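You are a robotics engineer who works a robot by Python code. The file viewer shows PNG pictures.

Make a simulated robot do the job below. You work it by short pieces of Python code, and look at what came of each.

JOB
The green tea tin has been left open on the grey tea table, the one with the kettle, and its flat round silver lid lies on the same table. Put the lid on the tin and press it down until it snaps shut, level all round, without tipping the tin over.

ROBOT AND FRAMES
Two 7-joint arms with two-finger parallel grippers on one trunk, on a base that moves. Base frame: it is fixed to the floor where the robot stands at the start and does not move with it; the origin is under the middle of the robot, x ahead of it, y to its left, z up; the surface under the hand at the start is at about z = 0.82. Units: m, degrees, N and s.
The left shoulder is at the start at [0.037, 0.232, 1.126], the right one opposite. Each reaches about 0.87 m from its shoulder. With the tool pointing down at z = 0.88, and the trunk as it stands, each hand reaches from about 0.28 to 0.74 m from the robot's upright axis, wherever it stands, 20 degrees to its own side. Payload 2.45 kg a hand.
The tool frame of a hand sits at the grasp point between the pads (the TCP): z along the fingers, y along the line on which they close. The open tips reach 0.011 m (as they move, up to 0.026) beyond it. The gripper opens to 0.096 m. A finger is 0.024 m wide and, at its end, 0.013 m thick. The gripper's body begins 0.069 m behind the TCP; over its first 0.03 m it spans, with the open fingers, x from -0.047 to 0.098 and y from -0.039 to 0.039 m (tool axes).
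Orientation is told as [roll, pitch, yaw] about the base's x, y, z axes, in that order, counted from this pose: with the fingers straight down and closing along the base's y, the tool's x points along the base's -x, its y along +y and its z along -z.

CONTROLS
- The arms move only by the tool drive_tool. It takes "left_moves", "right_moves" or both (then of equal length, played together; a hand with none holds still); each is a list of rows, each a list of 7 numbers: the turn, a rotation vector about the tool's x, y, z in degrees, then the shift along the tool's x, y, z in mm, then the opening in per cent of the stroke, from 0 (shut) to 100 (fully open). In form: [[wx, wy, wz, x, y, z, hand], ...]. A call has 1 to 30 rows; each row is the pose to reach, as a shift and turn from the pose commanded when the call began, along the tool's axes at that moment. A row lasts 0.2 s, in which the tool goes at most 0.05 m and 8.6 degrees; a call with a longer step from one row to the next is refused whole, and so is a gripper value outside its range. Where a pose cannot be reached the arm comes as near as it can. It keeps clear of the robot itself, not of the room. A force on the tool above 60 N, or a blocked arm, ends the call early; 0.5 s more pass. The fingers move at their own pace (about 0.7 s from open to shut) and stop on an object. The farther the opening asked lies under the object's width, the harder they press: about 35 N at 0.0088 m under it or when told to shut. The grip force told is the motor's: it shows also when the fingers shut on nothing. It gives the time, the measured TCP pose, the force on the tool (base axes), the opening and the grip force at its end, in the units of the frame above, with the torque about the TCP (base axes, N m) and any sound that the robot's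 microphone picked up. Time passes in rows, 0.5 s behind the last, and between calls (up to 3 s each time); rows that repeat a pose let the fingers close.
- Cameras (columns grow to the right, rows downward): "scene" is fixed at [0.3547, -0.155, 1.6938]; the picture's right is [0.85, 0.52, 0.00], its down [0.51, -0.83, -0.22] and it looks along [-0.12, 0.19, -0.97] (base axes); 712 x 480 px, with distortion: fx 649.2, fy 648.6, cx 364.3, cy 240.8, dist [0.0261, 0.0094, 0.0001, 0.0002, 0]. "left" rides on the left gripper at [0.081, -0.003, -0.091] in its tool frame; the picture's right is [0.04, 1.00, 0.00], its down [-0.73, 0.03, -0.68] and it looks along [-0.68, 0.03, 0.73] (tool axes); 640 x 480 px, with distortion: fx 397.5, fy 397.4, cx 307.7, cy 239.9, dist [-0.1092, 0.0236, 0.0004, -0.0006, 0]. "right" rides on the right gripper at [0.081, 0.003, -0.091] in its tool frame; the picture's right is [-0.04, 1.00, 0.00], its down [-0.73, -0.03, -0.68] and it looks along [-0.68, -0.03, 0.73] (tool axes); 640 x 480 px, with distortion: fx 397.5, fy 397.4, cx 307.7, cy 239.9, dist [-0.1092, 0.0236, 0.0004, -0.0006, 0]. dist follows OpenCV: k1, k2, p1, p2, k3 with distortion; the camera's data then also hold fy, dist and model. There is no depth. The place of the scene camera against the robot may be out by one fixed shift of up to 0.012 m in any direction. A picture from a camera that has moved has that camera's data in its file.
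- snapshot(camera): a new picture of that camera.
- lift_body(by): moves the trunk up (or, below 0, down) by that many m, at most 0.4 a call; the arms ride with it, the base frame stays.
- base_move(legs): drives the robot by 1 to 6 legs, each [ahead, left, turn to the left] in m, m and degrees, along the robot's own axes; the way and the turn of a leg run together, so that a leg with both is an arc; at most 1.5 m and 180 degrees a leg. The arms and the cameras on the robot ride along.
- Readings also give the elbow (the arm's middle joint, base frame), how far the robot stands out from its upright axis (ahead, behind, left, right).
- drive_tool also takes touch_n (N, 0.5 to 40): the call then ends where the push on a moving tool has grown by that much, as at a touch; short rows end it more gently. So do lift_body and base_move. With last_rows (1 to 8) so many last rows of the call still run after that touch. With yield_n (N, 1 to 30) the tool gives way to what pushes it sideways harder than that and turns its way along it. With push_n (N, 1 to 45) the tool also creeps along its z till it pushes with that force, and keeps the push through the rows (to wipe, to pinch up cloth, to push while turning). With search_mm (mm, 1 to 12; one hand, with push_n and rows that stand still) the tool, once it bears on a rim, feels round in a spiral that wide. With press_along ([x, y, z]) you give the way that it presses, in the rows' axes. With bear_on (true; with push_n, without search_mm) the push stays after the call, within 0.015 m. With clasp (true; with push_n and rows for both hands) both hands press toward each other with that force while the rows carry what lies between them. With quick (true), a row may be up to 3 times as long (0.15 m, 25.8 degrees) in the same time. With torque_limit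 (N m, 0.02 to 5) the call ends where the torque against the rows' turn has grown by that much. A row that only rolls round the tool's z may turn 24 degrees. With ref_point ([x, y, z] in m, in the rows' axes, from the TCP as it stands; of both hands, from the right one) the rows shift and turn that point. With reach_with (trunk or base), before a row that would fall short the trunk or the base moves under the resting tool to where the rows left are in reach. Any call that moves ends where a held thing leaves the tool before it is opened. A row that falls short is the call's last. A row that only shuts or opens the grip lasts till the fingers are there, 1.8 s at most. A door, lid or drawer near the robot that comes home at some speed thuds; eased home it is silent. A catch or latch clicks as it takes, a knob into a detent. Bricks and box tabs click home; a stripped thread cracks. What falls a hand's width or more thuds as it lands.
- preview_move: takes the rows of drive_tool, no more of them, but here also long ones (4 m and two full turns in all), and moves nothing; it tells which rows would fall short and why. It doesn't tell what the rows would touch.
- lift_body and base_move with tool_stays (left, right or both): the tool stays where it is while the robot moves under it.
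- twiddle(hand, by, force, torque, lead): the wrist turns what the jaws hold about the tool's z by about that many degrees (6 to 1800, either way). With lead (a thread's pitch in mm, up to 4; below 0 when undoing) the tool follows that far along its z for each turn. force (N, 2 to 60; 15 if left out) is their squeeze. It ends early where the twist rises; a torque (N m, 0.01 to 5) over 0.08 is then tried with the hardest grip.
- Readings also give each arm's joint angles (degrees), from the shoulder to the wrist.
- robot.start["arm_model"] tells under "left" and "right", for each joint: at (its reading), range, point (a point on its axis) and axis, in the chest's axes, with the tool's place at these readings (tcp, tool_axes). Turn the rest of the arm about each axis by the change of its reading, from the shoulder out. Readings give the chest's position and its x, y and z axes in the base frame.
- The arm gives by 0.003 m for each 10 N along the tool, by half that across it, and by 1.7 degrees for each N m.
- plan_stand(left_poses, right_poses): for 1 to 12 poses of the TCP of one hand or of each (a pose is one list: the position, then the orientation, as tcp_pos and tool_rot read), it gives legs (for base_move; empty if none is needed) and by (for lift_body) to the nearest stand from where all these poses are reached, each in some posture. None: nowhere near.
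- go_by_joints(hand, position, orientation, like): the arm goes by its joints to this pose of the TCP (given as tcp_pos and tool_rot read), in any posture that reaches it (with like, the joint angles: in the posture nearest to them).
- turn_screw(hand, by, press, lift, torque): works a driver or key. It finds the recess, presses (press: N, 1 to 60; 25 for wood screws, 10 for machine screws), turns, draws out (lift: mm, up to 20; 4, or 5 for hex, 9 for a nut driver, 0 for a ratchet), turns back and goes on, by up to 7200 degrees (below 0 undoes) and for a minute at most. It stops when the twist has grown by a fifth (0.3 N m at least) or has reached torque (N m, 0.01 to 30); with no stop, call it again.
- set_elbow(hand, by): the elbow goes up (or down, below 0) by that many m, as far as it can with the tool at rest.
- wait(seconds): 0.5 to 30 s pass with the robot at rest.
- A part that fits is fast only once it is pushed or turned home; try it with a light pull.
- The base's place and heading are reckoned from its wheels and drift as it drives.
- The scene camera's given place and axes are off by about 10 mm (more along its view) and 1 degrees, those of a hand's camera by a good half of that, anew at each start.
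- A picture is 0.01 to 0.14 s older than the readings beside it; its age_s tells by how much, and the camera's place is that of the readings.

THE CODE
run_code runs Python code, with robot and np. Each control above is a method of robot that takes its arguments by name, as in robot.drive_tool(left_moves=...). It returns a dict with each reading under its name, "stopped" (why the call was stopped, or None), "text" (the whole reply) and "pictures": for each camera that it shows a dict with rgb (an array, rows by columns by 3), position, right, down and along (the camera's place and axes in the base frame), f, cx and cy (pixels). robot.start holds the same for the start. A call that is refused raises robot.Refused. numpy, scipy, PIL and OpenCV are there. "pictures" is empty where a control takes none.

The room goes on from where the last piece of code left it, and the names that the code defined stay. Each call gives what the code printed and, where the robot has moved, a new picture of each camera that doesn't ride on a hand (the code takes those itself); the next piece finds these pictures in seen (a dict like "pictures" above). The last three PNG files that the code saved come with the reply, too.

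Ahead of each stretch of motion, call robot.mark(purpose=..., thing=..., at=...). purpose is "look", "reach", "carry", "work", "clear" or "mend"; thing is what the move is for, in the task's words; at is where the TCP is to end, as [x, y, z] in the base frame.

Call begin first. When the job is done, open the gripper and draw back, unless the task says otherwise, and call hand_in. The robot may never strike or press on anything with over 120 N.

Request:
begin()

```text
The code runs in /workdir/runs/start0.
t: 0.0
left_tcp_pos: [0.4358, 0.1251, 1.1169]
left_tool_rot: [0.0, 0.1, 0.0]
left_ft_force: [-0.3, -0.1, 0.4]
left_wrist_torque: [0.01, 0.03, 0.0]
left_width: 0.096
left_grip_force: 0.1
left_joint angles: [103.7, 32.8, -66.9, 104.2, -74.6, 114.7, -103.6]
left_elbow: [0.334, 0.3951, 1.1809]
right_tcp_pos: [0.3902, -0.2309, 1.1199]
right_tool_rot: [0.1, 0.2, -0.1]
right_ft_force: [-0.1, -1.2, -0.2]
right_wrist_torque: [0.03, 0.01, 0.0]
right_width: 0.0957
right_grip_force: 0.0
right_joint angles: [-18.6, 136.0, 43.5, 115.8, -48.1, 81.3, -130.8]
right_elbow: [0.1587, -0.4546, 1.3546]
trunk travel left (down, up): [-0.294, 0.273]
robot x, y, heading: [0.0001, -0.0019, -0.0]
stands out: [0.482, 0.275, 0.468, 0.537]
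chest position: [0.0213, -0.0009, 1.126]
chest axes: [[0.9964, 0.0001, -0.0848], [0.0, 1.0, 0.0007], [0.0848, -0.0007, 0.9964]]
at 0 s; pictures: scene
```

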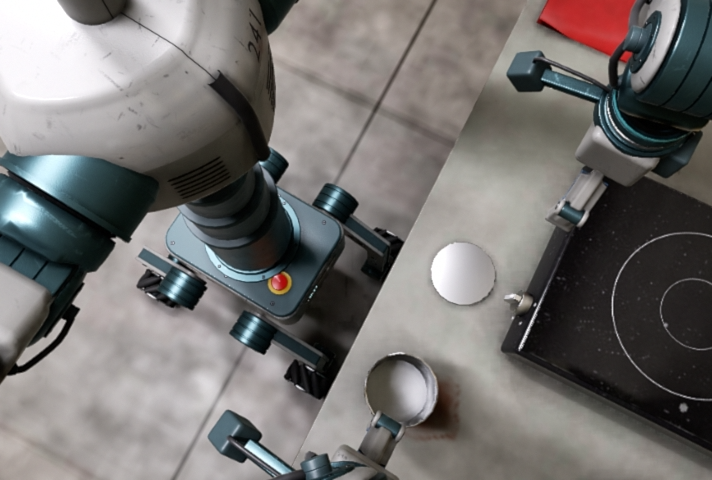

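```python
from PIL import Image
import cv2, json
print(robot.start.keys())
print(robot.start['text'])
P={}
for c in ['scene','left','right']:
    r=robot.snapshot(camera=c)
    p=r['pictures'][c]; P[c]=p
    print(c,{k:v for k,v in p.items() if k!='rgb'})
    im=Image.fromarray(p['rgb']); im=im.resize((im.width*2,im.height*2),Image.LANCZOS); im.save(c+'0.png')
print(robot.start['arm_model'])
```

```text
dict_keys(['stopped', 'text', 't', 'left_tcp_pos', 'left_tool_rot', 'left_ft_force', 'left_wrist_torque', 'left_width', 'left_grip_force', 'left_joint angles', 'left_elbow', 'right_tcp_pos', 'right_tool_rot', 'right_ft_force', 'right_wrist_torque', 'right_width', 'right_grip_force', 'right_joint angles', 'right_elbow', 'trunk travel left (down, up)', 'robot x, y, heading', 'stands out', 'chest position', 'chest axes', 'pictures', 'arm_model'])
t: 0.0
left_tcp_pos: [0.4358, 0.1251, 1.1169]
left_tool_rot: [0.0, 0.1, 0.0]
left_ft_force: [-0.3, -0.1, 0.4]
left_wrist_torque: [0.01, 0.03, 0.0]
left_width: 0.096
left_grip_force: 0.1
left_joint angles: [103.7, 32.8, -66.9, 104.2, -74.6, 114.7, -103.6]
left_elbow: [0.334, 0.3951, 1.1809]
right_tcp_pos: [0.3902, -0.2309, 1.1199]
right_tool_rot: [0.1, 0.2, -0.1]
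right_ft_force: [-0.1, -1.2, -0.2]
right_wrist_torque: [0.03, 0.01, 0.0]
right_width: 0.0957
right_grip_force: 0.0
right_joint angles: [-18.6, 136.0, 43.5, 115.8, -48.1, 81.3, -130.8]
right_elbow: [0.1587, -0.4546, 1.3546]
trunk travel left (down, up): [-0.294, 0.273]
robot x, y, heading: [0.0001, -0.0019, -0.0]
stands out: [0.482, 0.275, 0.468, 0.537]
chest position: [0.0213, -0.0009, 1.126]
chest axes: [[0.9964, 0.0001, -0.0848], [0.0, 1.0, 0.0007], [0.0848, -0.0007, 0.9964]]
scene {'position': array([ 0.3547, -0.155 ,  1.6938]), 'right': array([0.855 , 0.5187, 0.    ]), 'down': array([ 0.5056, -0.8335, -0.2229]), 'along': array([-0.1156,  0.1905, -0.9749]), 'f': 649.2, 'cx': 364.3, 'cy': 240.8, 'fy': 648.6, 'dist': array([0.0261, 0.0094, 0.0001, 0.0002, 0.    ]), 'model': 'radial', 'age_s': 0.072}
left {'position': array([0.3536, 0.1223, 1.2064]), 'right': array([-3.950e-02,  9.993e-01, -4.000e-04]), 'down': array([0.7348, 0.0293, 0.6776]), 'along': array([ 0.6771,  0.0264, -0.7354]), 'f': 397.5, 'cx': 307.7, 'cy': 239.9, 'fy': 397.4, 'dist': array([-0.1092,  0.0236,  0.0004, -0.0006,  0.    ]), 'model': 'radial', 'age_s': 0.043}
right {'position': array([ 0.3063, -0.2281,  1.2124]), 'right': array([0.0409, 0.9992, 0.001 ]), 'down': array([ 0.7335, -0.0307,  0.679 ]), 'along': array([ 0.6785, -0.0269, -0.7341]), 'f': 397.5, 'cx': 307.7, 'cy': 239.9, 'fy': 397.4, 'dist': array([-0.1092,  0.0236,  0.0004, -0.0006,  0.    ]), 'model': 'radial', 'age_s': 0.035}
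{'left': {'at': [103.74, 32.79, -66.92, 104.22, -74.64, 114.72, -103.6], 'range': [[-66.0, 170.0], [-23.0, 147.0], [-147.0, 147.0], [2.0, 144.0], [-164.0, 164.0], [-115.0, 115.0], [-172.0, 172.0]], 'point': [[0.0155, 0.1621, 0.0009], [0.0155, 0.2331, 0.0008], [0.0995, 0.2889, 0.0217], [0.3074, 0.3955, 0.0855], [0.3523, 0.3162, 0.1395], [0.3903, 0.1262, 0.2334], [0.3951, 0.1261, 0.1786]], 'axis': [[-0.0001, -1.0, 0.0007], [-0.2412, 0.0006, 0.9705], [-0.8159, -0.5417, -0.2024], [0.4279, -0.3301, -0.8414], [-0.1767, 0.8824, -0.436], [0.9681, 0.2358, 0.0849], [-0.0876, 0.0008, 0.9962]], 'slides': [False, False, False, False, False, False, False], 'tcp': [0.4084, 0.126, 0.0276], 'tool_axes': [[-0.9962, -0.0007, -0.0876], [-0.0007, 1.0, -0.0008], [0.0876, -0.0008, -0.9962]]}, 'right': {'at': [-18.59, 136.04, 43.54, 115.8, -48.06, 81.26, -130.75], 'range': [[-66.0, 170.0], [-23.0, 147.0], [-147.0, 147.0], [2.0, 144.0], [-164.0, 164.0], [-115.0, 115.0], [-172.0, 172.0]], 'point': [[0.0155, -0.1607, 0.0011], [0.0155, -0.2317, 0.0011], [0.0389, -0.3031, 0.0715], [0.1189, -0.4546, 0.2426], [0.2027, -0.3912, 0.2547], [0.3441, -0.23, 0.2342], [0.3489, -0.23, 0.1795]], 'axis': [[-0.0001, -1.0, 0.0007], [-0.9491, 0.0003, 0.3151], [0.2268, -0.6937, 0.6836], [-0.4952, 0.5223, 0.6943], [0.6563, 0.7485, -0.0949], [-0.7544, 0.653, -0.0666], [0.0878, -0.0002, -0.9961]], 'slides': [False, False, False, False, False, False, False], 'tcp': [0.3622, -0.23, 0.0284], 'tool_axes': [[-0.9961, 0.0003, -0.0878], [0.0004, 1.0, -0.0002], [0.0878, -0.0002, -0.9961]]}}
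at 0 s; pictures: scene0.png, left0.png, right0.png
```

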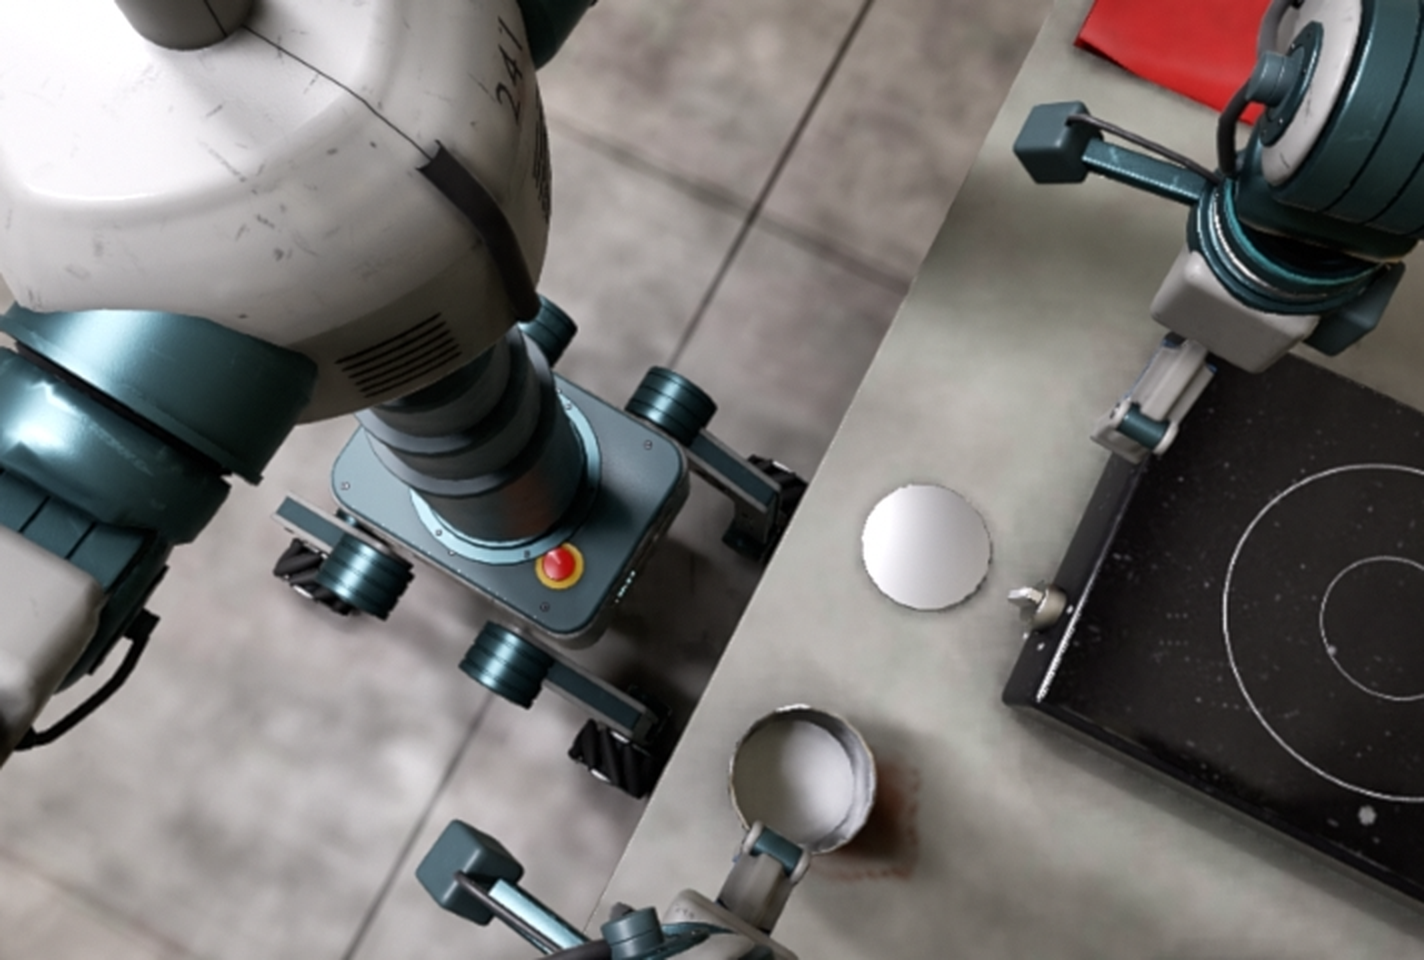

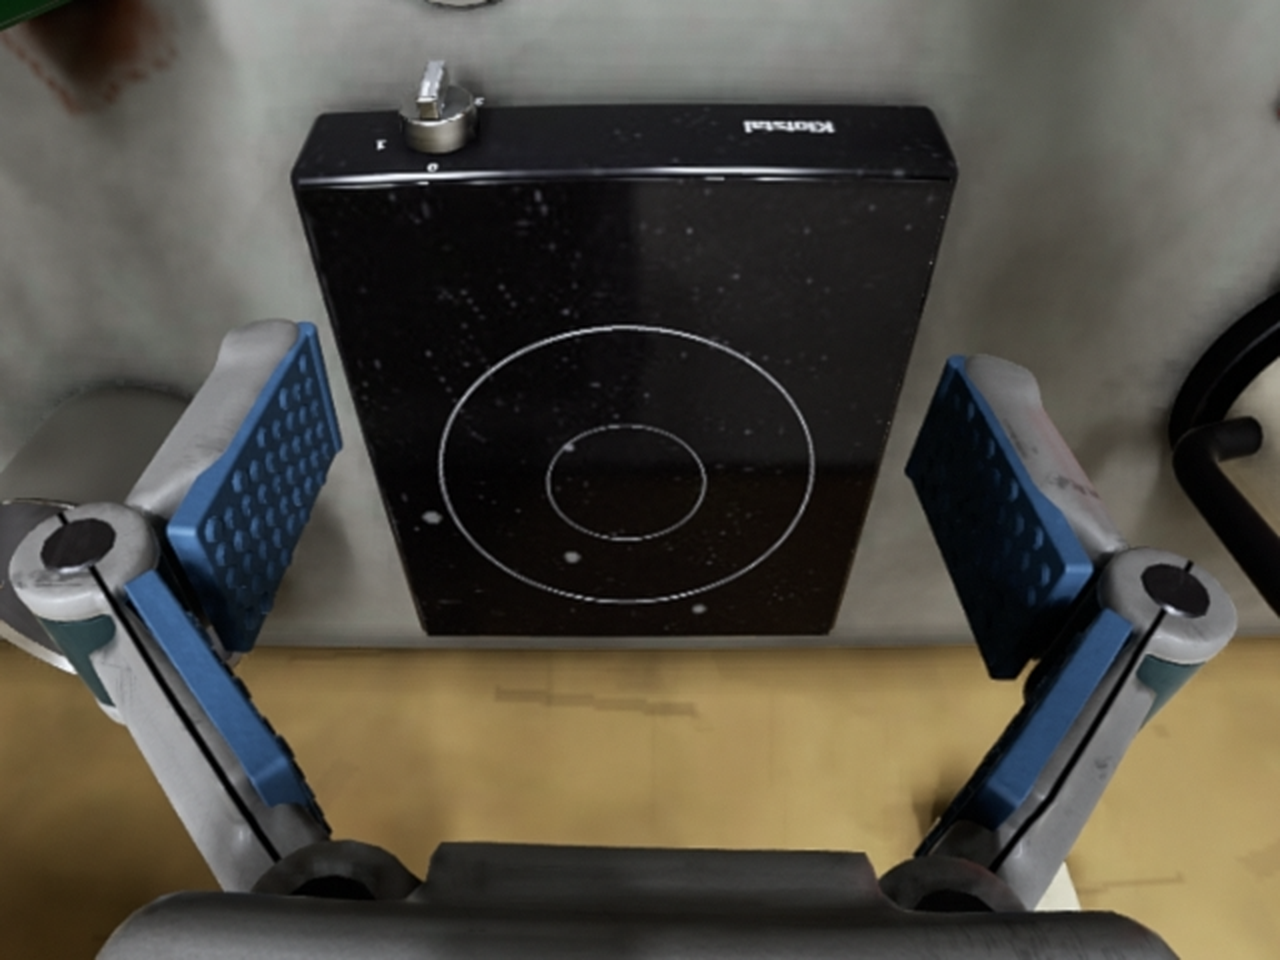

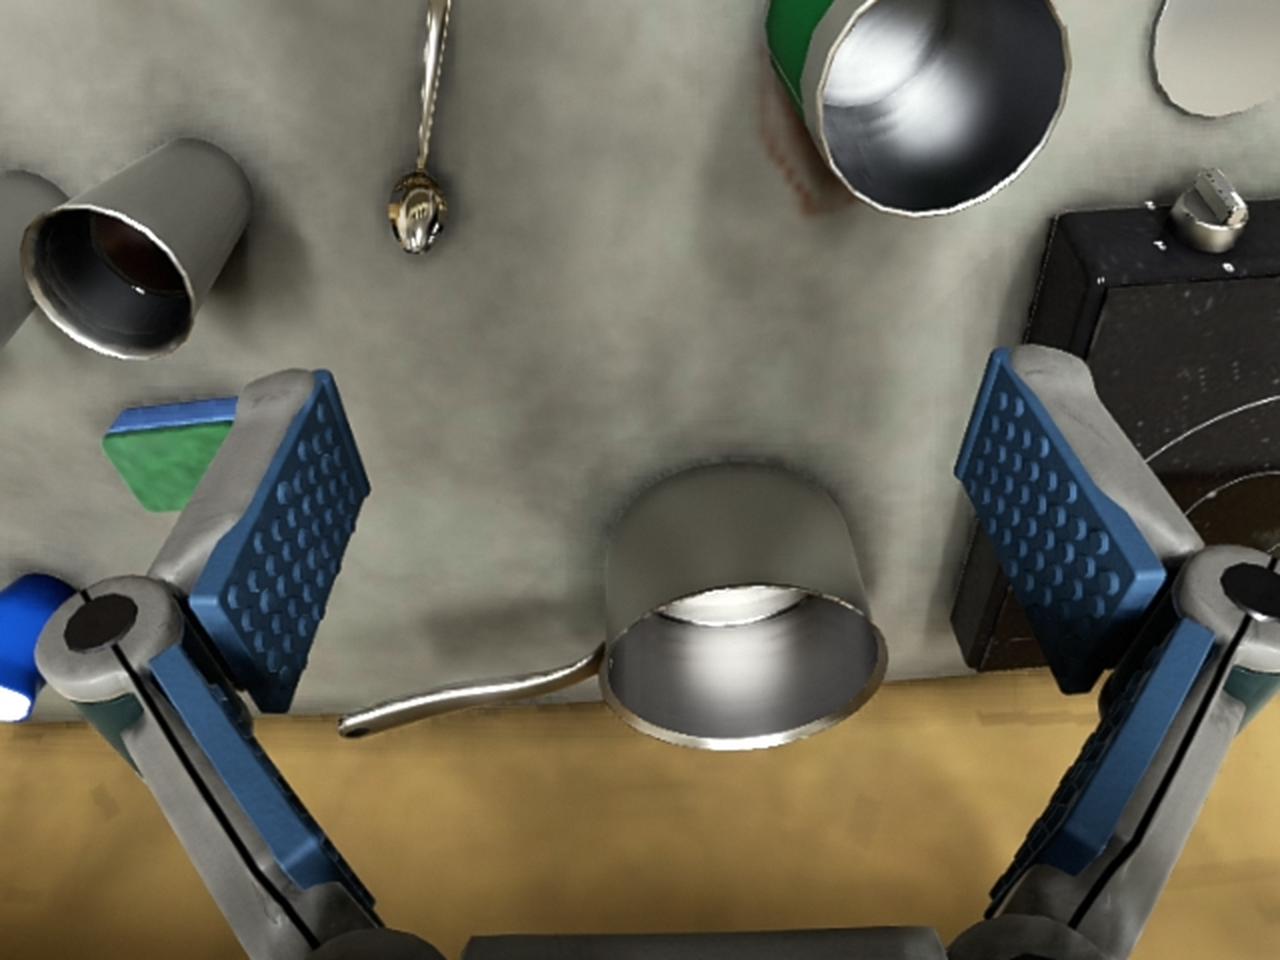

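```python
def K(p): return np.array([[p['f'],0,p['cx']],[0,p['fy'],p['cy']],[0,0,1.]])
def Rm(p):
    R=np.array([p['right'],p['down'],p['along']],float); u,s,vt=np.linalg.svd(R); return u@vt
def ray(p,uv):
    uv=np.array(uv,float).reshape(-1,1,2)
    n=cv2.undistortPoints(uv,K(p),np.array(p['dist'],float)).reshape(-1,2)
    d=np.c_[n,np.ones(len(n))]@Rm(p)
    return d/np.linalg.norm(d,axis=1)[:,None]
def onz(p,uv,z):
    d=ray(p,uv); o=np.array(p['position']); return o+d*((z-o[2])/d[:,2])[:,None]
def proj(p,X):
    X=np.array(X,float).reshape(-1,3); Xc=(X-np.array(p['position']))@Rm(p).T
    uv,_=cv2.projectPoints(Xc,np.zeros(3),np.zeros(3),K(p),np.array(p['dist'],float)); return uv.reshape(-1,2)
def crop(p,box,s,name):
    im=Image.fromarray(p['rgb']).crop(box); im=im.resize((im.width*s,im.height*s),Image.BICUBIC); im.save(name)
crop(P['scene'],(415,225,545,325),9,'a.png')
crop(P['scene'],(345,335,475,445),9,'b.png')
crop(P['right'],(370,0,640,140),5,'c.png')
print(onz(P['scene'],[[463,273],[431,273],[496,273],[463,242],[463,305]],0.83))
print(onz(P['scene'],[[401,389],[364,389],[438,389]],0.92))
```

```text
[[0.38918722 0.04474175 0.83      ]
 [0.35232826 0.02236245 0.83      ]
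 [0.42714627 0.06779666 0.83      ]
 [0.3681846  0.08218394 0.83      ]
 [0.41037316 0.00693684 0.83      ]]
[[ 0.39090799 -0.13262855  0.92      ]
 [ 0.35421322 -0.15491059  0.92      ]
 [ 0.42756657 -0.11033344  0.92      ]]
at 0 s; pictures: a.png, b.png, c.png
```

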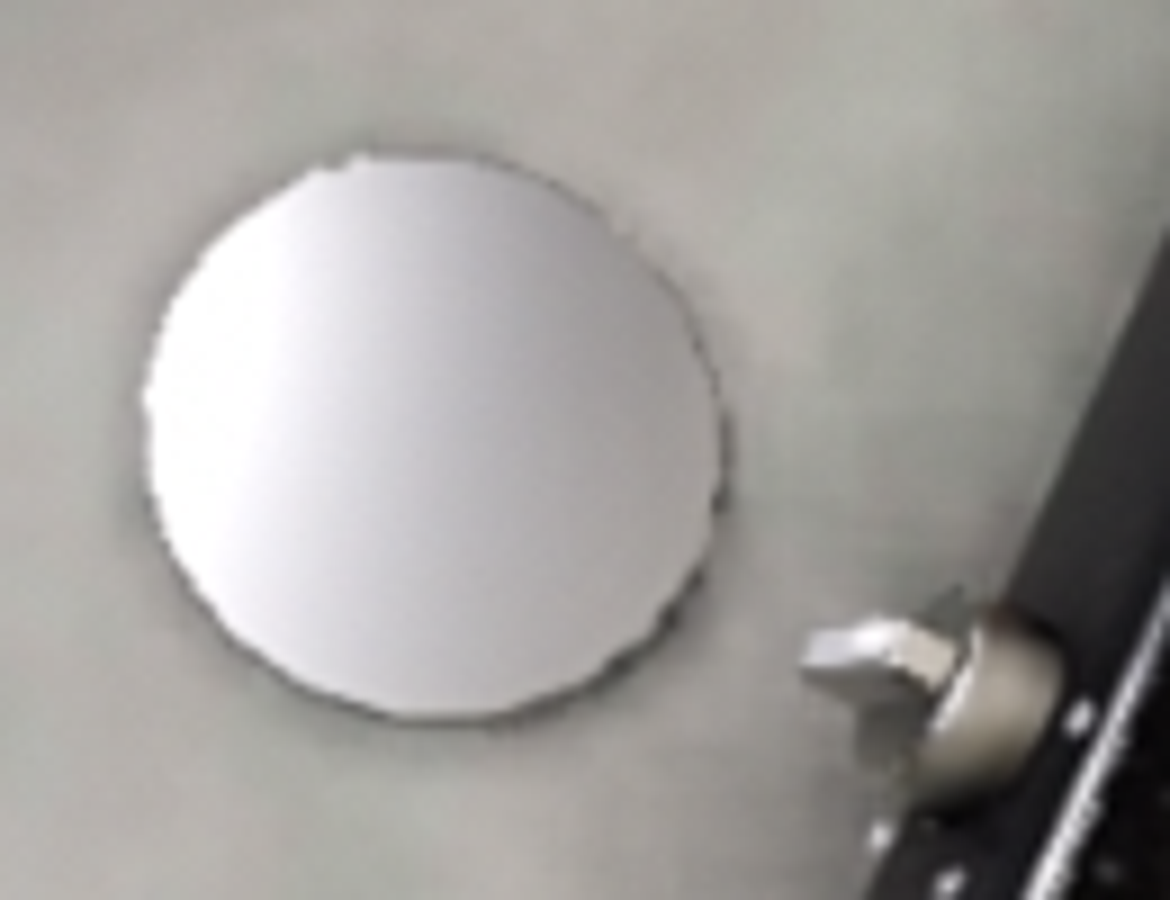

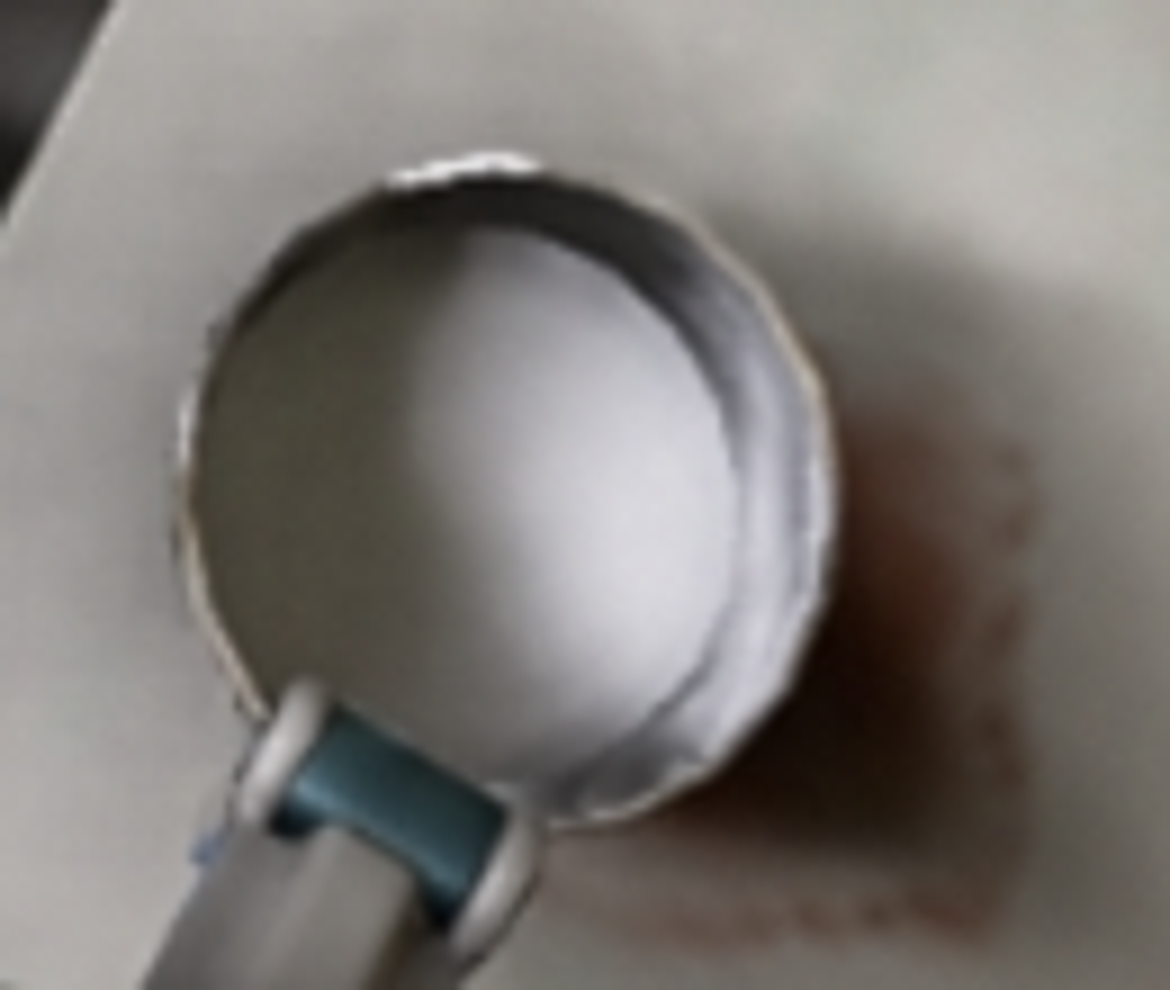

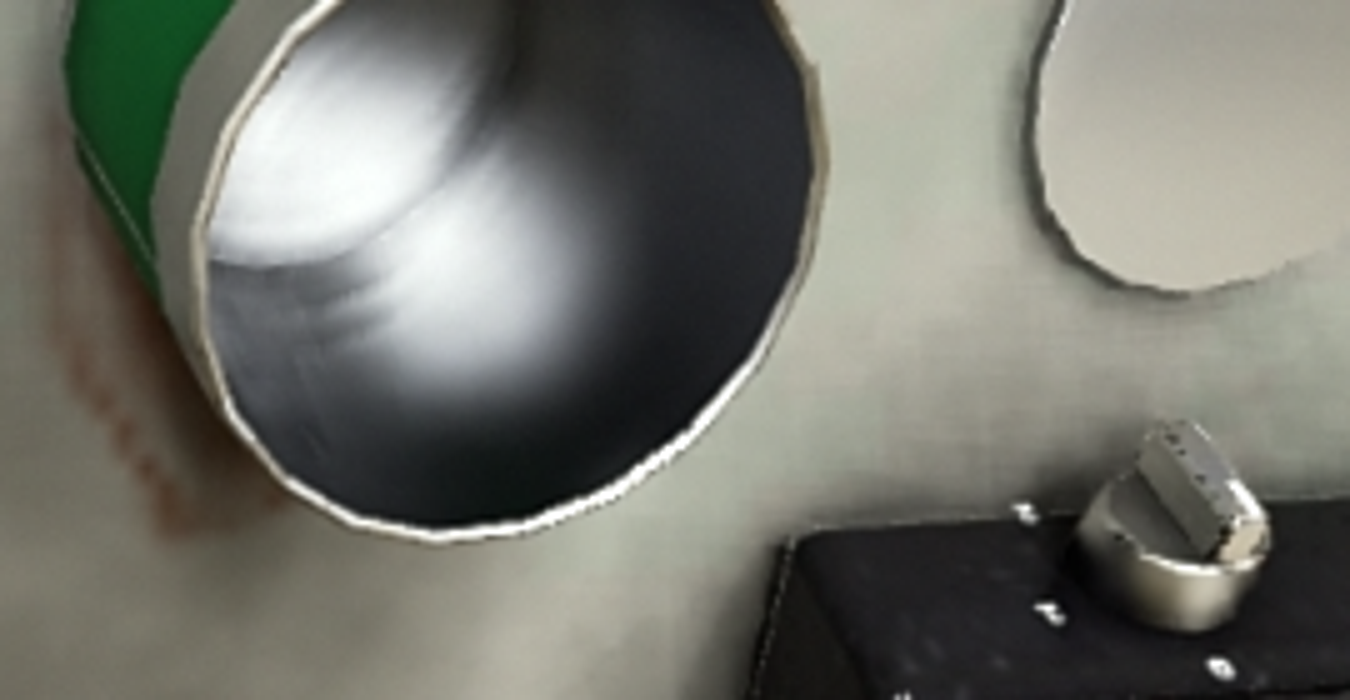

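```python
from scipy.optimize import least_squares
def un(pts,box,s): return (np.array(pts,float)+0.5)/s-0.5+np.array(box[:2])
tin_s=un([(470,160),(650,200),(760,290),(820,400),(830,520),(790,670),(700,775),(590,820),(245,700),(195,570),(185,430),(285,250)],(345,335),9)
tin_r=un([(320,10),(235,125),(200,240),(200,340),(225,410),(285,480),(355,522),(440,538),(530,527),(615,490),(690,437),(760,355),(805,260),(822,170),(812,80),(780,10)],(370,0),5)
lid_s=un([(145,400),(175,295),(250,205),(360,158),(480,163),(600,220),(680,310),(720,430),(700,550),(620,655),(480,712),(340,695),(230,630),(160,520)],(415,225),9)
lid_r=un([(1065,10),(1040,90),(1040,170),(1070,240),(1120,278),(1185,290),(1260,277),(1320,248)],(370,0),5)
def fitc(obs,x0):
    def f(x):
        return np.concatenate([np.linalg.norm(onz(p,uv,x[2])[:,:2]-x[:2],axis=1)-x[3] for p,uv in obs])
    s=least_squares(f,x0); return s.x,np.std(s.fun)
def fitz(p,uv,z):
    Q=onz(p,uv,z)[:,:2]
    s=least_squares(lambda x:np.linalg.norm(Q-x[:2],axis=1)-x[2],[*Q.mean(0),.04]); return s.x,np.std(s.fun)
np.set_printoptions(precision=4,suppress=True)
print(fitc([(P['scene'],tin_s),(P['right'],tin_r)],[.39,-.13,.93,.04]))
print(fitc([(P['scene'],lid_s),(P['right'],lid_r)],[.39,.04,.83,.04]))
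for z in [.92,.94,.96,.98]: print(z,fitz(P['scene'],tin_s,z),fitz(P['right'],tin_r,z))
for z in [.82,.83,.84,.85]: print(z,fitz(P['scene'],lid_s,z),fitz(P['right'],lid_r,z))
def tri(obs):
    A=np.zeros((3,3));b=np.zeros(3)
    for p,uv in obs:
        d=ray(p,uv)[0];M=np.eye(3)-np.outer(d,d);A+=M;b+=M@p['position']
    X=np.linalg.solve(A,b); return X,[proj(p,X)[0]-np.array(uv) for p,uv in obs]
# 0 mark, speck
print(tri([(P['left'],(216,83.5)),(P['right'],(614,133.3))]))
print(tri([(P['left'],(216,83.5)),(P['right'],(614,133.3)),(P['scene'],(534.5,304.3))]))
print(tri([(P['left'],(215.5,258.5)),(P['scene'],(683.5,407))]))
print(tri([(P['left'],(284.5,223)),(P['scene'],(665.5,325))]))
print(onz(P['left'],[(230,3)],.83))
```

```text
(array([ 0.3862, -0.1307,  0.9583,  0.0392]), np.float64(0.0026199038764563062))
(array([0.3854, 0.041 , 0.8506, 0.0405]), np.float64(0.002233733310104282))
0.92 (array([ 0.391 , -0.133 ,  0.0421]), np.float64(0.00036133872258238824)) (array([ 0.3951, -0.1142,  0.0449]), np.float64(0.0001606157702646958))
0.94 (array([ 0.39  , -0.1336,  0.041 ]), np.float64(0.0003519993914223436)) (array([ 0.3891, -0.122 ,  0.0418]), np.float64(0.00014962973946684176))
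0.96 (array([ 0.3891, -0.1341,  0.0399]), np.float64(0.00034266006026228377)) (array([ 0.383 , -0.1298,  0.0387]), np.float64(0.00013864370866898017))
0.98 (array([ 0.3882, -0.1347,  0.0388]), np.float64(0.0003333207291022405)) (array([ 0.3769, -0.1376,  0.0357]), np.float64(0.000127657677871114))
0.82 (array([0.3885, 0.0471, 0.0434]), np.float64(0.0004368459408668467)) (array([0.3879, 0.0661, 0.0447]), np.float64(6.496023229269341e-05))
0.83 (array([0.3881, 0.0448, 0.0429]), np.float64(0.0004318465595339709)) (array([0.3858, 0.0586, 0.0436]), np.float64(6.330477275413035e-05))
0.84 (array([0.3877, 0.0425, 0.0424]), np.float64(0.0004268471782010915)) (array([0.3837, 0.0511, 0.0424]), np.float64(6.1649313215575e-05))
0.85 (array([0.3873, 0.0402, 0.0419]), np.float64(0.00042184779686821295)) (array([0.3816, 0.0436, 0.0413]), np.float64(5.9993853677040834e-05))
(array([0.4777, 0.0527, 0.8904]), [array([-0.2086,  2.0919]), array([ 0.5141, -1.7682])])
(array([0.4795, 0.0493, 0.8884]), [array([-3.6739,  3.2658]), array([-4.8126, -1.0467]), array([ 0.7391, -5.3996])])
(array([0.6936, 0.0271, 0.8765]), [array([1.0675, 1.11  ]), array([-1.5711,  0.4245])])
(array([0.6352, 0.1079, 0.8744]), [array([0.0278, 0.027 ]), array([-0.0339,  0.0133])])
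[[0.4275 0.0587 0.83  ]]
at 0 s; pictures: none, as the robot has not moved
```

```python
from scipy.spatial.transform import Rotation as Rot
from scipy.interpolate import CubicSpline, PchipInterpolator
R0=np.diag([-1.,1,-1])
def Rt(rpy): return Rot.from_euler('xyz',rpy,degrees=True).as_matrix()@R0
last=robot.start
def pose(h,r=None):
    r=r or last; return np.array(r[h+'_tcp_pos'],float),Rt(r[h+'_tool_rot'])
def mk(h,pts,rpy,op,op0=None):
    p0,Ra=pose(h); n=len(pts)
    rv=Rot.from_matrix(Ra.T@Rt(rpy)).as_rotvec(degrees=True) if rpy is not None else np.zeros(3)
    rows=[]
    for i,p in enumerate(pts):
        s=(i+1)/n
        o=op if op0 is None else op0+(op-op0)*s
        rows.append([*map(float,rv*s),*map(float,Ra.T@(np.array(p)-p0)*1000),float(o)])
    return rows
def line(a,b,n,ease=True):
    s=np.arange(1,n+1)/n
    if ease: s=s*s*(3-2*s)
    return [np.array(a)+(np.array(b)-np.array(a))*t for t in s]
def show(r):
    global last; last=r
    print('stopped:',r['stopped']); print(r['text'])
rr=mk('right',[[.38,-.13,1.08],[.386,.047,.95],[.386,.047,.838],[.386,.047,.99],[.387,-.13,.99],[.387,-.13,.94]],None,100)
ll=mk('left',[[.43,.2,1.117]]+[[.42,.29,1.117]]*5,None,100)
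print(robot.preview_move(left_moves=ll,right_moves=rr)['text'])
print(robot.preview_move(right_moves=rr)['text'])
ll=mk('left',[[.386,.047,.95],[.386,.047,.838],[.386,.047,.99],[.387,-.13,.99],[.387,-.13,.94]],None,100)
print(robot.preview_move(left_moves=ll)['text'])
```

```text
right hand would fall short: row 2, 3, 4, 5 (row 2: joint 1, 2 at its end (1 is at the shoulder); short by 0.162 m and 0.0 degrees; another posture of the arm reaches the last pose; with reach_with the robot looks for a place from which the rows are in reach)
right hand would fall short: row 2, 3, 4, 5 (row 2: joint 1, 2 at its end (1 is at the shoulder); short by 0.162 m and 0.0 degrees; another posture of the arm reaches the last pose; with reach_with the robot looks for a place from which the rows are in reach)
left hand would fall short: row 4, 5 (row 4: the arm would meet the other arm; short by 0.007 m and 0.0 degrees; the last pose is in reach with the trunk moved by -0.05 m; with reach_with the robot looks for a place from which the rows are in reach)
at 0 s; pictures: scene
```

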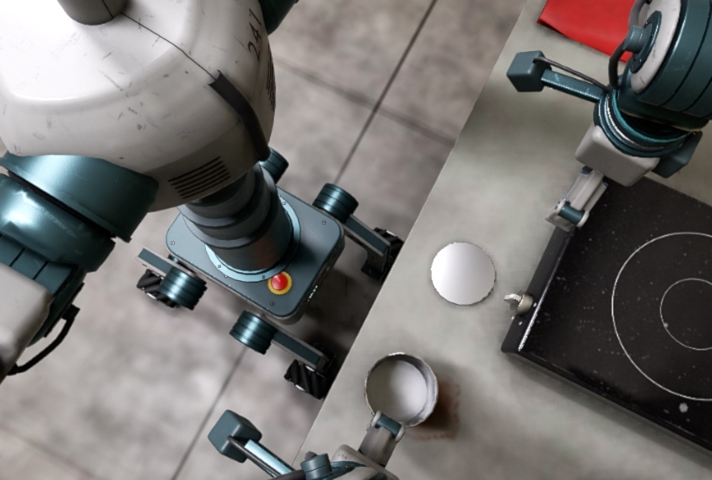

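```python
Lp=[[.386,.047,.97],[.386,.047,.838],[.386,.047,.99],[.387,-.13,.99],[.387,-.13,.94],[.387,-.13,1.02]]
for rp,rpy in [([.39,-.36,1.1],[0,0,0]),([.39,-.34,1.02],[0,0,45]),([.39,-.34,1.0],[0,0,70]),([.39,-.33,1.0],[0,0,90]),([.37,-.30,0.98],[0,0,75])]:
    ll=mk('left',Lp,None,100)
    rr=mk('right',[rp],rpy,100)*len(Lp)
    print(rp,rpy,robot.preview_move(left_moves=ll,right_moves=rr)['text'])
```

```text
[0.39, -0.36, 1.1] [0, 0, 0] every row is in reach
[0.39, -0.34, 1.02] [0, 0, 45] right hand would fall short: row 1, 2, 3, 4, 5, 6 (row 1: joint 7 at its end (1 is at the shoulder); short by 0.017 m and 5.0 degrees; another posture of the arm reaches the last pose; with reach_with the robot looks for a place from which the rows are in reach)
[0.39, -0.34, 1.0] [0, 0, 70] right hand would fall short: row 1, 2, 3, 4, 5, 6 (row 1: joint 1, 7 at its end (1 is at the shoulder); short by 0.053 m and 23.0 degrees; another posture of the arm reaches the last pose; with reach_with the robot looks for a place from which the rows are in reach)
[0.39, -0.33, 1.0] [0, 0, 90] right hand would fall short: row 1, 2, 3, 4, 5, 6 (row 1: joint 1, 7 at its end (1 is at the shoulder); short by 0.069 m and 40.0 degrees; another posture of the arm reaches the last pose; with reach_with the robot looks for a place from which the rows are in reach)
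[0.37, -0.3, 0.98] [0, 0, 75] right hand would fall short: row 1, 2, 3, 4, 5, 6 (row 1: joint 1, 7 at its end (1 is at the shoulder); short by 0.047 m and 23.0 degrees; another posture of the arm reaches the last pose; with reach_with the robot looks for a place from which the rows are in reach)
at 0 s; pictures: scene
```

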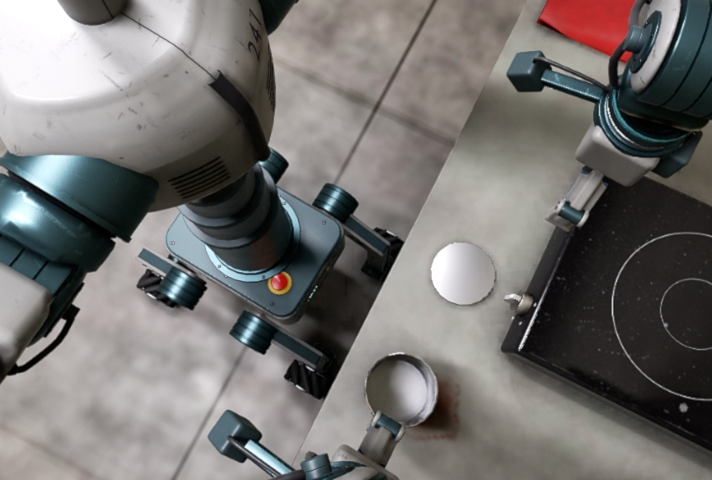

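```python
def campred(h,pos,rpy):
    p0,Ra=pose(h,robot.start); p=dict(P[h]); D=Rt(rpy)@Ra.T
    p['position']=np.array(pos)+D@(P[h]['position']-p0)
    for k in ['right','down','along']: p[k]=D@P[h][k]
    return p
for rp,rpy in [([.29,-.33,1.05],[0,0,35]),([.30,-.34,1.05],[0,0,30]),([.30,-.34,1.05],[15,0,25]),([.33,-.34,1.04],[20,0,25]),([.33,-.34,1.02],[25,-10,25]),([.35,-.34,1.04],[30,0,15]),([.35,-.34,1.06],[30,0,0])]:
    ll=mk('left',Lp,None,100)
    rr=mk('right',[rp],rpy,100)*len(Lp)
    c=campred('right',rp,rpy)
    print(rp,rpy,c['position'],proj(c,[[.387,-.13,.95],[.387,-.13,.82],[.386,.047,.83]]).round().tolist(),robot.preview_move(left_moves=ll,right_moves=rr)['text'])
for lp in [[.40,.07,1.03],[.39,.05,1.0],[.386,.047,.97],[.386,.047,.92]]:
    c=campred('left',lp,[0,0,0]); print(lp,proj(c,[[.387,-.13,.95],[.387,-.09,.95],[.387,-.13,.82],[.344,.047,.835],[.428,.047,.835]]).round().tolist())
```

```text
[0.29, -0.33, 1.05] [0, 0, 35] [ 0.2194 -0.376   1.1422] [[446.0, 323.0], [416.0, 222.0], [520.0, 286.0]] every row is in reach
[0.3, -0.34, 1.05] [0, 0, 30] [ 0.2256 -0.3797  1.1422] [[486.0, 311.0], [446.0, 211.0], [558.0, 270.0]] every row is in reach
[0.3, -0.34, 1.05] [15, 0, 25] [ 0.2326 -0.3948  1.1398] [[459.0, 269.0], [396.0, 185.0], [507.0, 215.0]] every row is in reach
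[0.33, -0.34, 1.04] [20, 0, 25] [ 0.2659 -0.4018  1.1276] [[468.0, 242.0], [391.0, 163.0], [500.0, 191.0]] every row is in reach
[0.33, -0.34, 1.02] [25, -10, 25] [ 0.2569 -0.4143  1.0888] [[450.0, 218.0], [370.0, 128.0], [473.0, 153.0]] every row is in reach
[0.35, -0.34, 1.04] [30, 0, 15] [ 0.2799 -0.404   1.1213] [[466.0, 168.0], [369.0, 108.0], [482.0, 114.0]] every row is in reach
[0.35, -0.34, 1.06] [30, 0, 0] [ 0.2658 -0.3837  1.1413] [[476.0, 91.0], [373.0, 47.0], [501.0, 24.0]] every row is in reach
[0.4, 0.07, 1.03] [[-116.0, 92.0], [-38.0, 91.0], [29.0, 20.0], [273.0, -49.0], [274.0, 85.0]]
[0.39, 0.05, 1.0] [[-114.0, 143.0], [-29.0, 143.0], [39.0, 46.0], [305.0, -22.0], [301.0, 116.0]]
[0.386, 0.047, 0.97] [[-162.0, 192.0], [-66.0, 194.0], [21.0, 68.0], [310.0, -3.0], [305.0, 143.0]]
[0.386, 0.047, 0.92] [[-363.0, 300.0], [-189.0, 301.0], [-30.0, 102.0], [311.0, 21.0], [304.0, 189.0]]
at 0 s; pictures: scene
```

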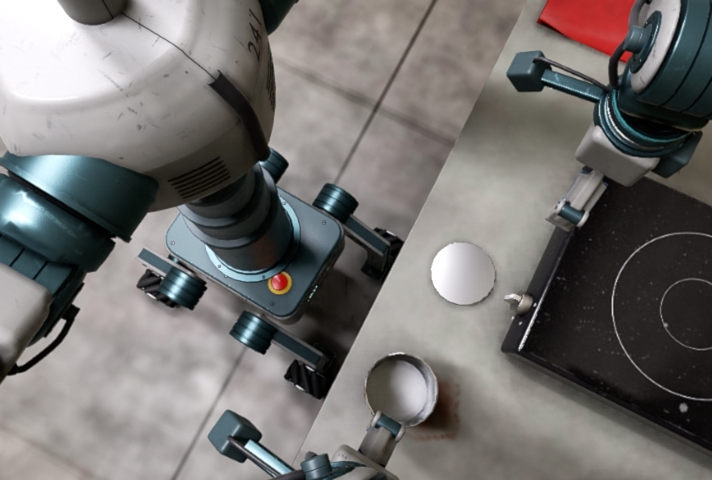

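```python
rp,rrpy=[.33,-.33,1.02],[33,-8,27]
c=campred('right',rp,rrpy); print(proj(c,[[.387,-.13,.95],[.387,-.13,.82],[.386,.047,.83]]).round().tolist())
t=robot.preview_move(left_moves=mk('left',Lp,None,100),right_moves=mk('right',[rp],rrpy,100)*len(Lp))['text']; print(t)
n=10
lp=[.386,.048,.925]
ll=mk('left',line(pose('left')[0],lp,n),[0,0,0],100)
rr=mk('right',line(pose('right')[0],rp,n),rrpy,100)
t2=robot.preview_move(left_moves=ll,right_moves=rr)['text']; print(t2)
def snap(c,name=None,s=2):
    r=robot.snapshot(camera=c); p=r['pictures'][c]; p['r']={k:v for k,v in r.items() if k!='pictures'}
    if name: 
        im=Image.fromarray(p['rgb']); im.resize((im.width*s,im.height*s),Image.LANCZOS).save(name)
    return p
if 'every row' in t and 'every row' in t2:
    robot.mark(purpose='reach',thing='flat round silver lid',at=lp)
    show(robot.drive_tool(left_moves=ll,right_moves=rr))
    L1=snap('left','l.png'); R1=snap('right','r.png'); S1=snap('scene')
    print(L1['position'],R1['position'])
```

```text
[[410.0, 221.0], [322.0, 140.0], [422.0, 159.0]]
right hand would fall short: row 1, 2, 3, 4, 5, 6 (row 1: joint 1, 7 at its end (1 is at the shoulder); short by 0.007 m and 2.0 degrees; another posture of the arm reaches the last pose; with reach_with the robot looks for a place from which the rows are in reach)
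right hand would fall short: row 10 (row 10: joint 7 at its end (1 is at the shoulder); short by 0.003 m and 3.0 degrees; another posture of the arm reaches the last pose; with reach_with the robot looks for a place from which the rows are in reach)
at 0 s; pictures: scene
```

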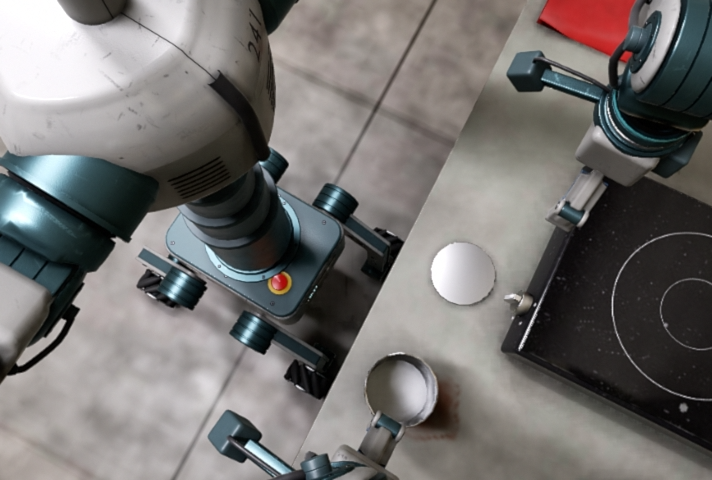

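```python
rp,rrpy=[.32,-.33,1.025],[28,-8,20]
c=campred('right',rp,rrpy); print(proj(c,[[.387,-.13,.95],[.387,-.13,.82],[.386,.047,.83]]).round().tolist())
t=robot.preview_move(left_moves=mk('left',Lp,None,100),right_moves=mk('right',[rp],rrpy,100)*len(Lp))['text']; print(t)
ll=mk('left',line(pose('left')[0],lp,n),[0,0,0],100)
rr=mk('right',line(pose('right')[0],rp,n),rrpy,100)
t2=robot.preview_move(left_moves=ll,right_moves=rr)['text']; print(t2)
if 'every row' in t and 'every row' in t2:
    robot.mark(purpose='reach',thing='flat round silver lid',at=lp)
    show(robot.drive_tool(left_moves=ll,right_moves=rr))
    L1=snap('left','l.png'); R1=snap('right','r.png'); S1=snap('scene')
    print(L1['position'],R1['position'])
```

```text
[[439.0, 209.0], [354.0, 126.0], [465.0, 139.0]]
every row is in reach
every row is in reach
stopped: None
t: 3.3
left_tcp_pos: [0.3825, 0.0481, 0.9247]
left_tool_rot: [0.1, 0.1, 0.0]
left_ft_force: [0.5, 0.0, 0.0]
left_wrist_torque: [0.01, 0.01, -0.02]
left_width: 0.096
left_grip_force: 0.0
left_joint angles: [96.3, 28.1, -90.3, 118.8, -88.5, 89.7, -89.3]
left_elbow: [0.3542, 0.3666, 1.138]
right_tcp_pos: [0.3177, -0.3307, 1.0266]
right_tool_rot: [27.9, -8.1, 20.1]
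right_ft_force: [-0.6, 0.6, 0.2]
right_wrist_torque: [0.0, 0.01, -0.01]
right_width: 0.0957
right_grip_force: 0.2
right_joint angles: [-12.6, 86.1, 35.9, 125.7, -57.4, 91.6, -163.0]
right_elbow: [0.0596, -0.5756, 1.1142]
left joints allow a turn about the tool's z of: [80.0, -260.0]
right joints allow a turn about the tool's z of: [330.0, -10.0]
trunk travel left (down, up): [-0.294, 0.273]
robot x, y, heading: [0.0001, -0.0019, -0.0]
stands out: [0.438, 0.275, 0.424, 0.648]
chest position: [0.021, -0.0029, 1.1263]
chest axes: [[0.9964, 0.0001, -0.0844], [0.0, 1.0, 0.002], [0.0844, -0.002, 0.9964]]
[0.3038 0.0452 1.0167] [ 0.2444 -0.399   1.0969]
at 3 s; pictures: scene, l.png, r.png
```

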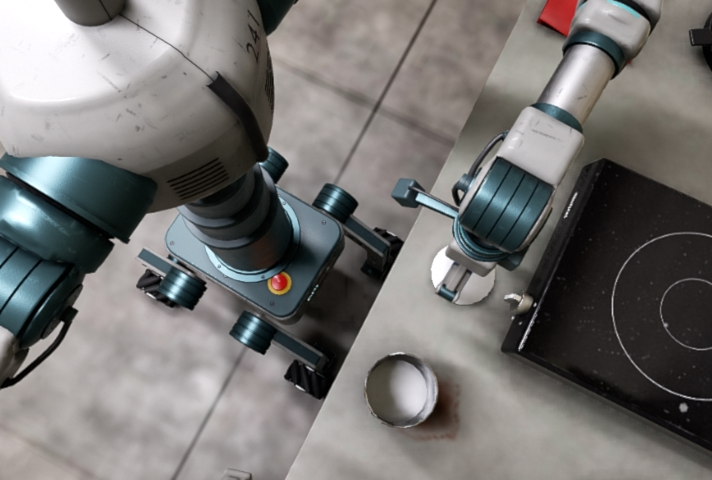

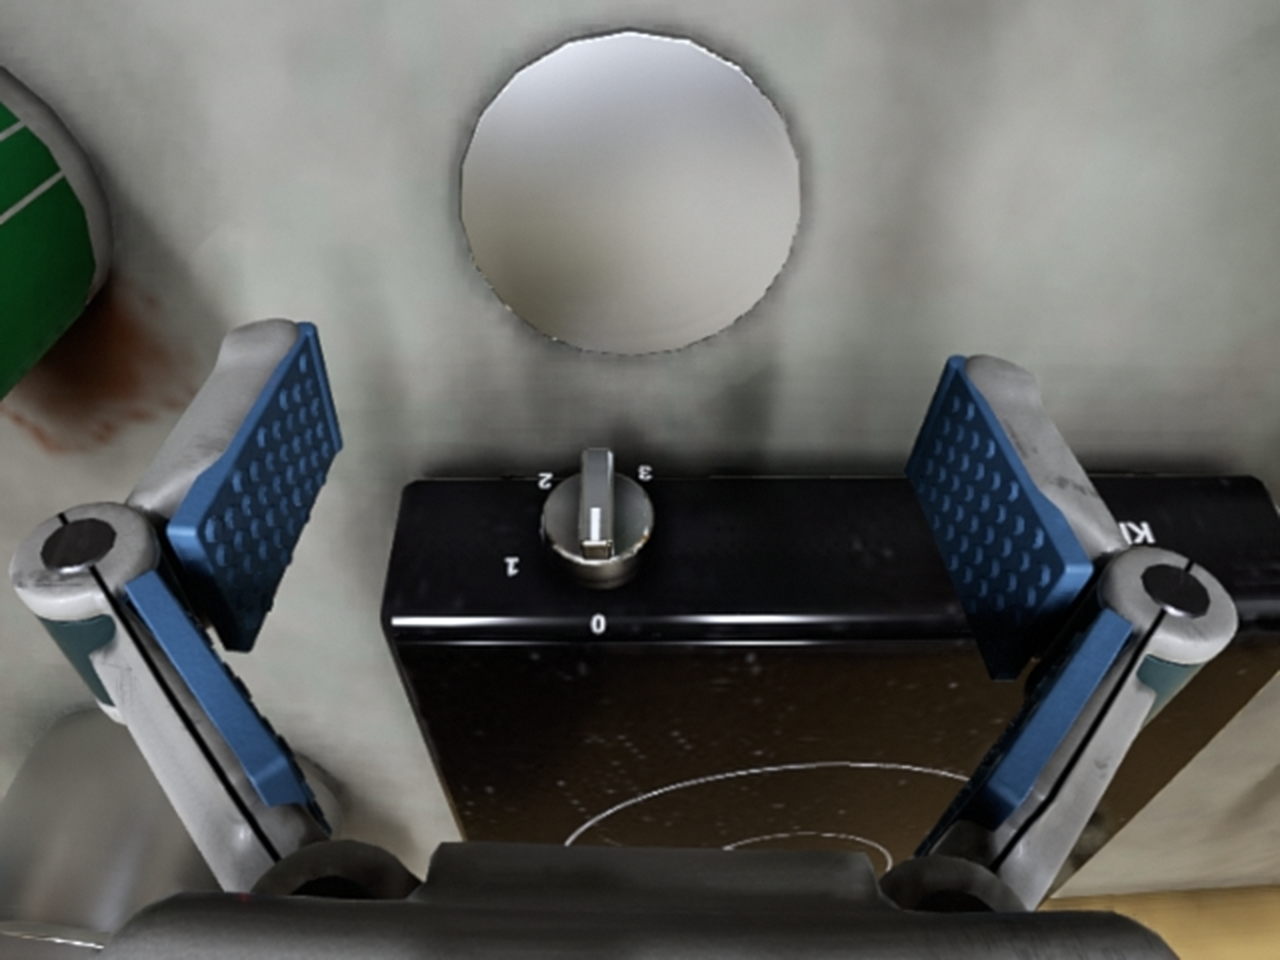

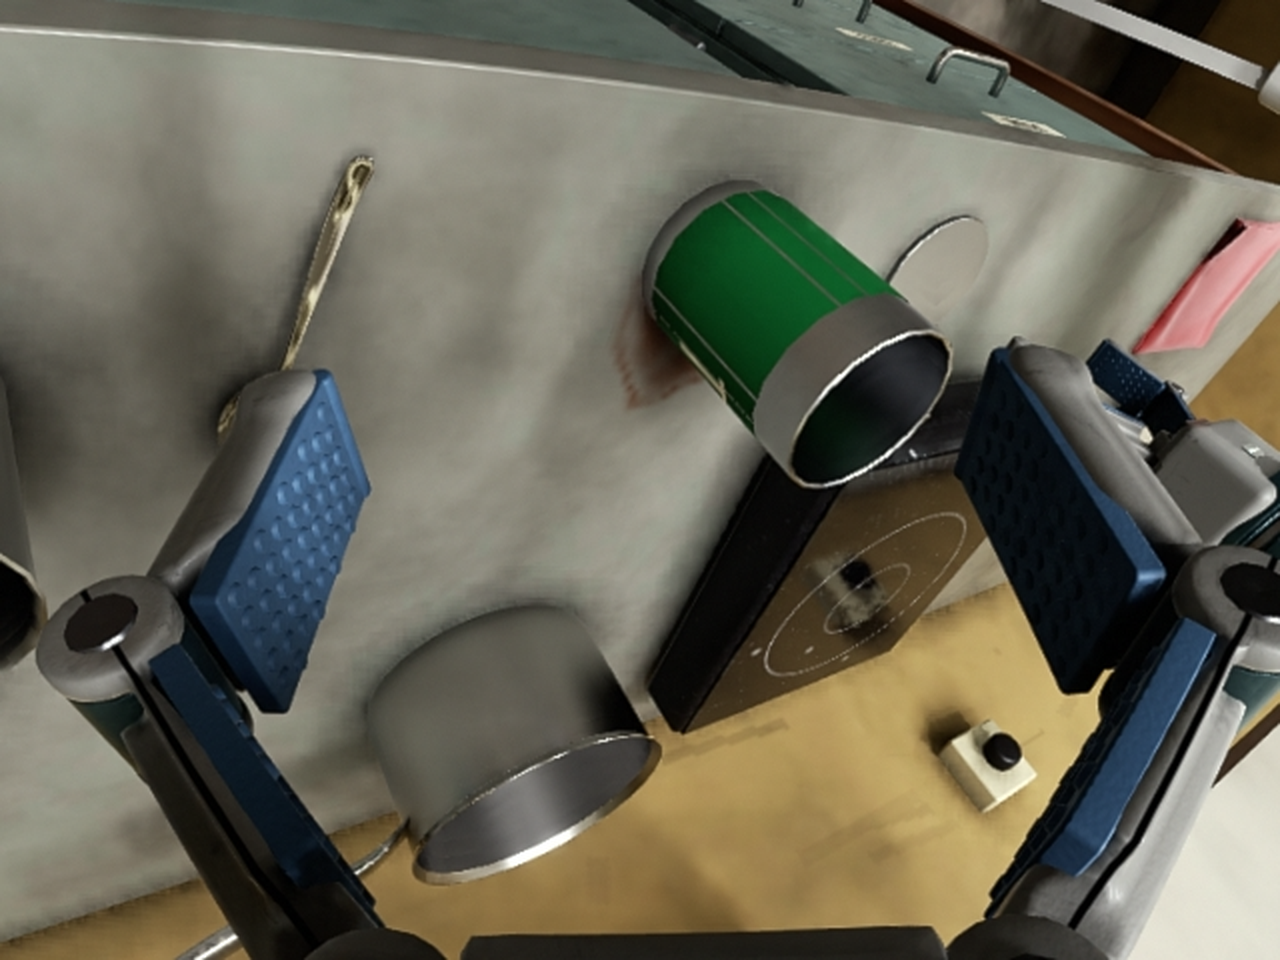

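```python
print(L1['r']['text'])
for k in ['position','right','down','along']: print(k,L1[k],R1[k])
crop(R1,(430,95,510,165),14,'a.png')
crop(L1,(215,0,415,190),6,'b.png')
crop(R1,(310,80,490,255),6,'c.png')
```

```text
taken
position [0.3038 0.0452 1.0167] [ 0.2444 -0.399   1.0969]
right [-0.0397  0.9992  0.0011] [-0.3297  0.8195  0.4688]
down [0.7345 0.0284 0.678 ] [ 0.7205 -0.1024  0.6858]
along [ 0.6774  0.0278 -0.7351] [ 0.6099  0.564  -0.5567]
at 3 s; pictures: a.png, b.png, c.png
```

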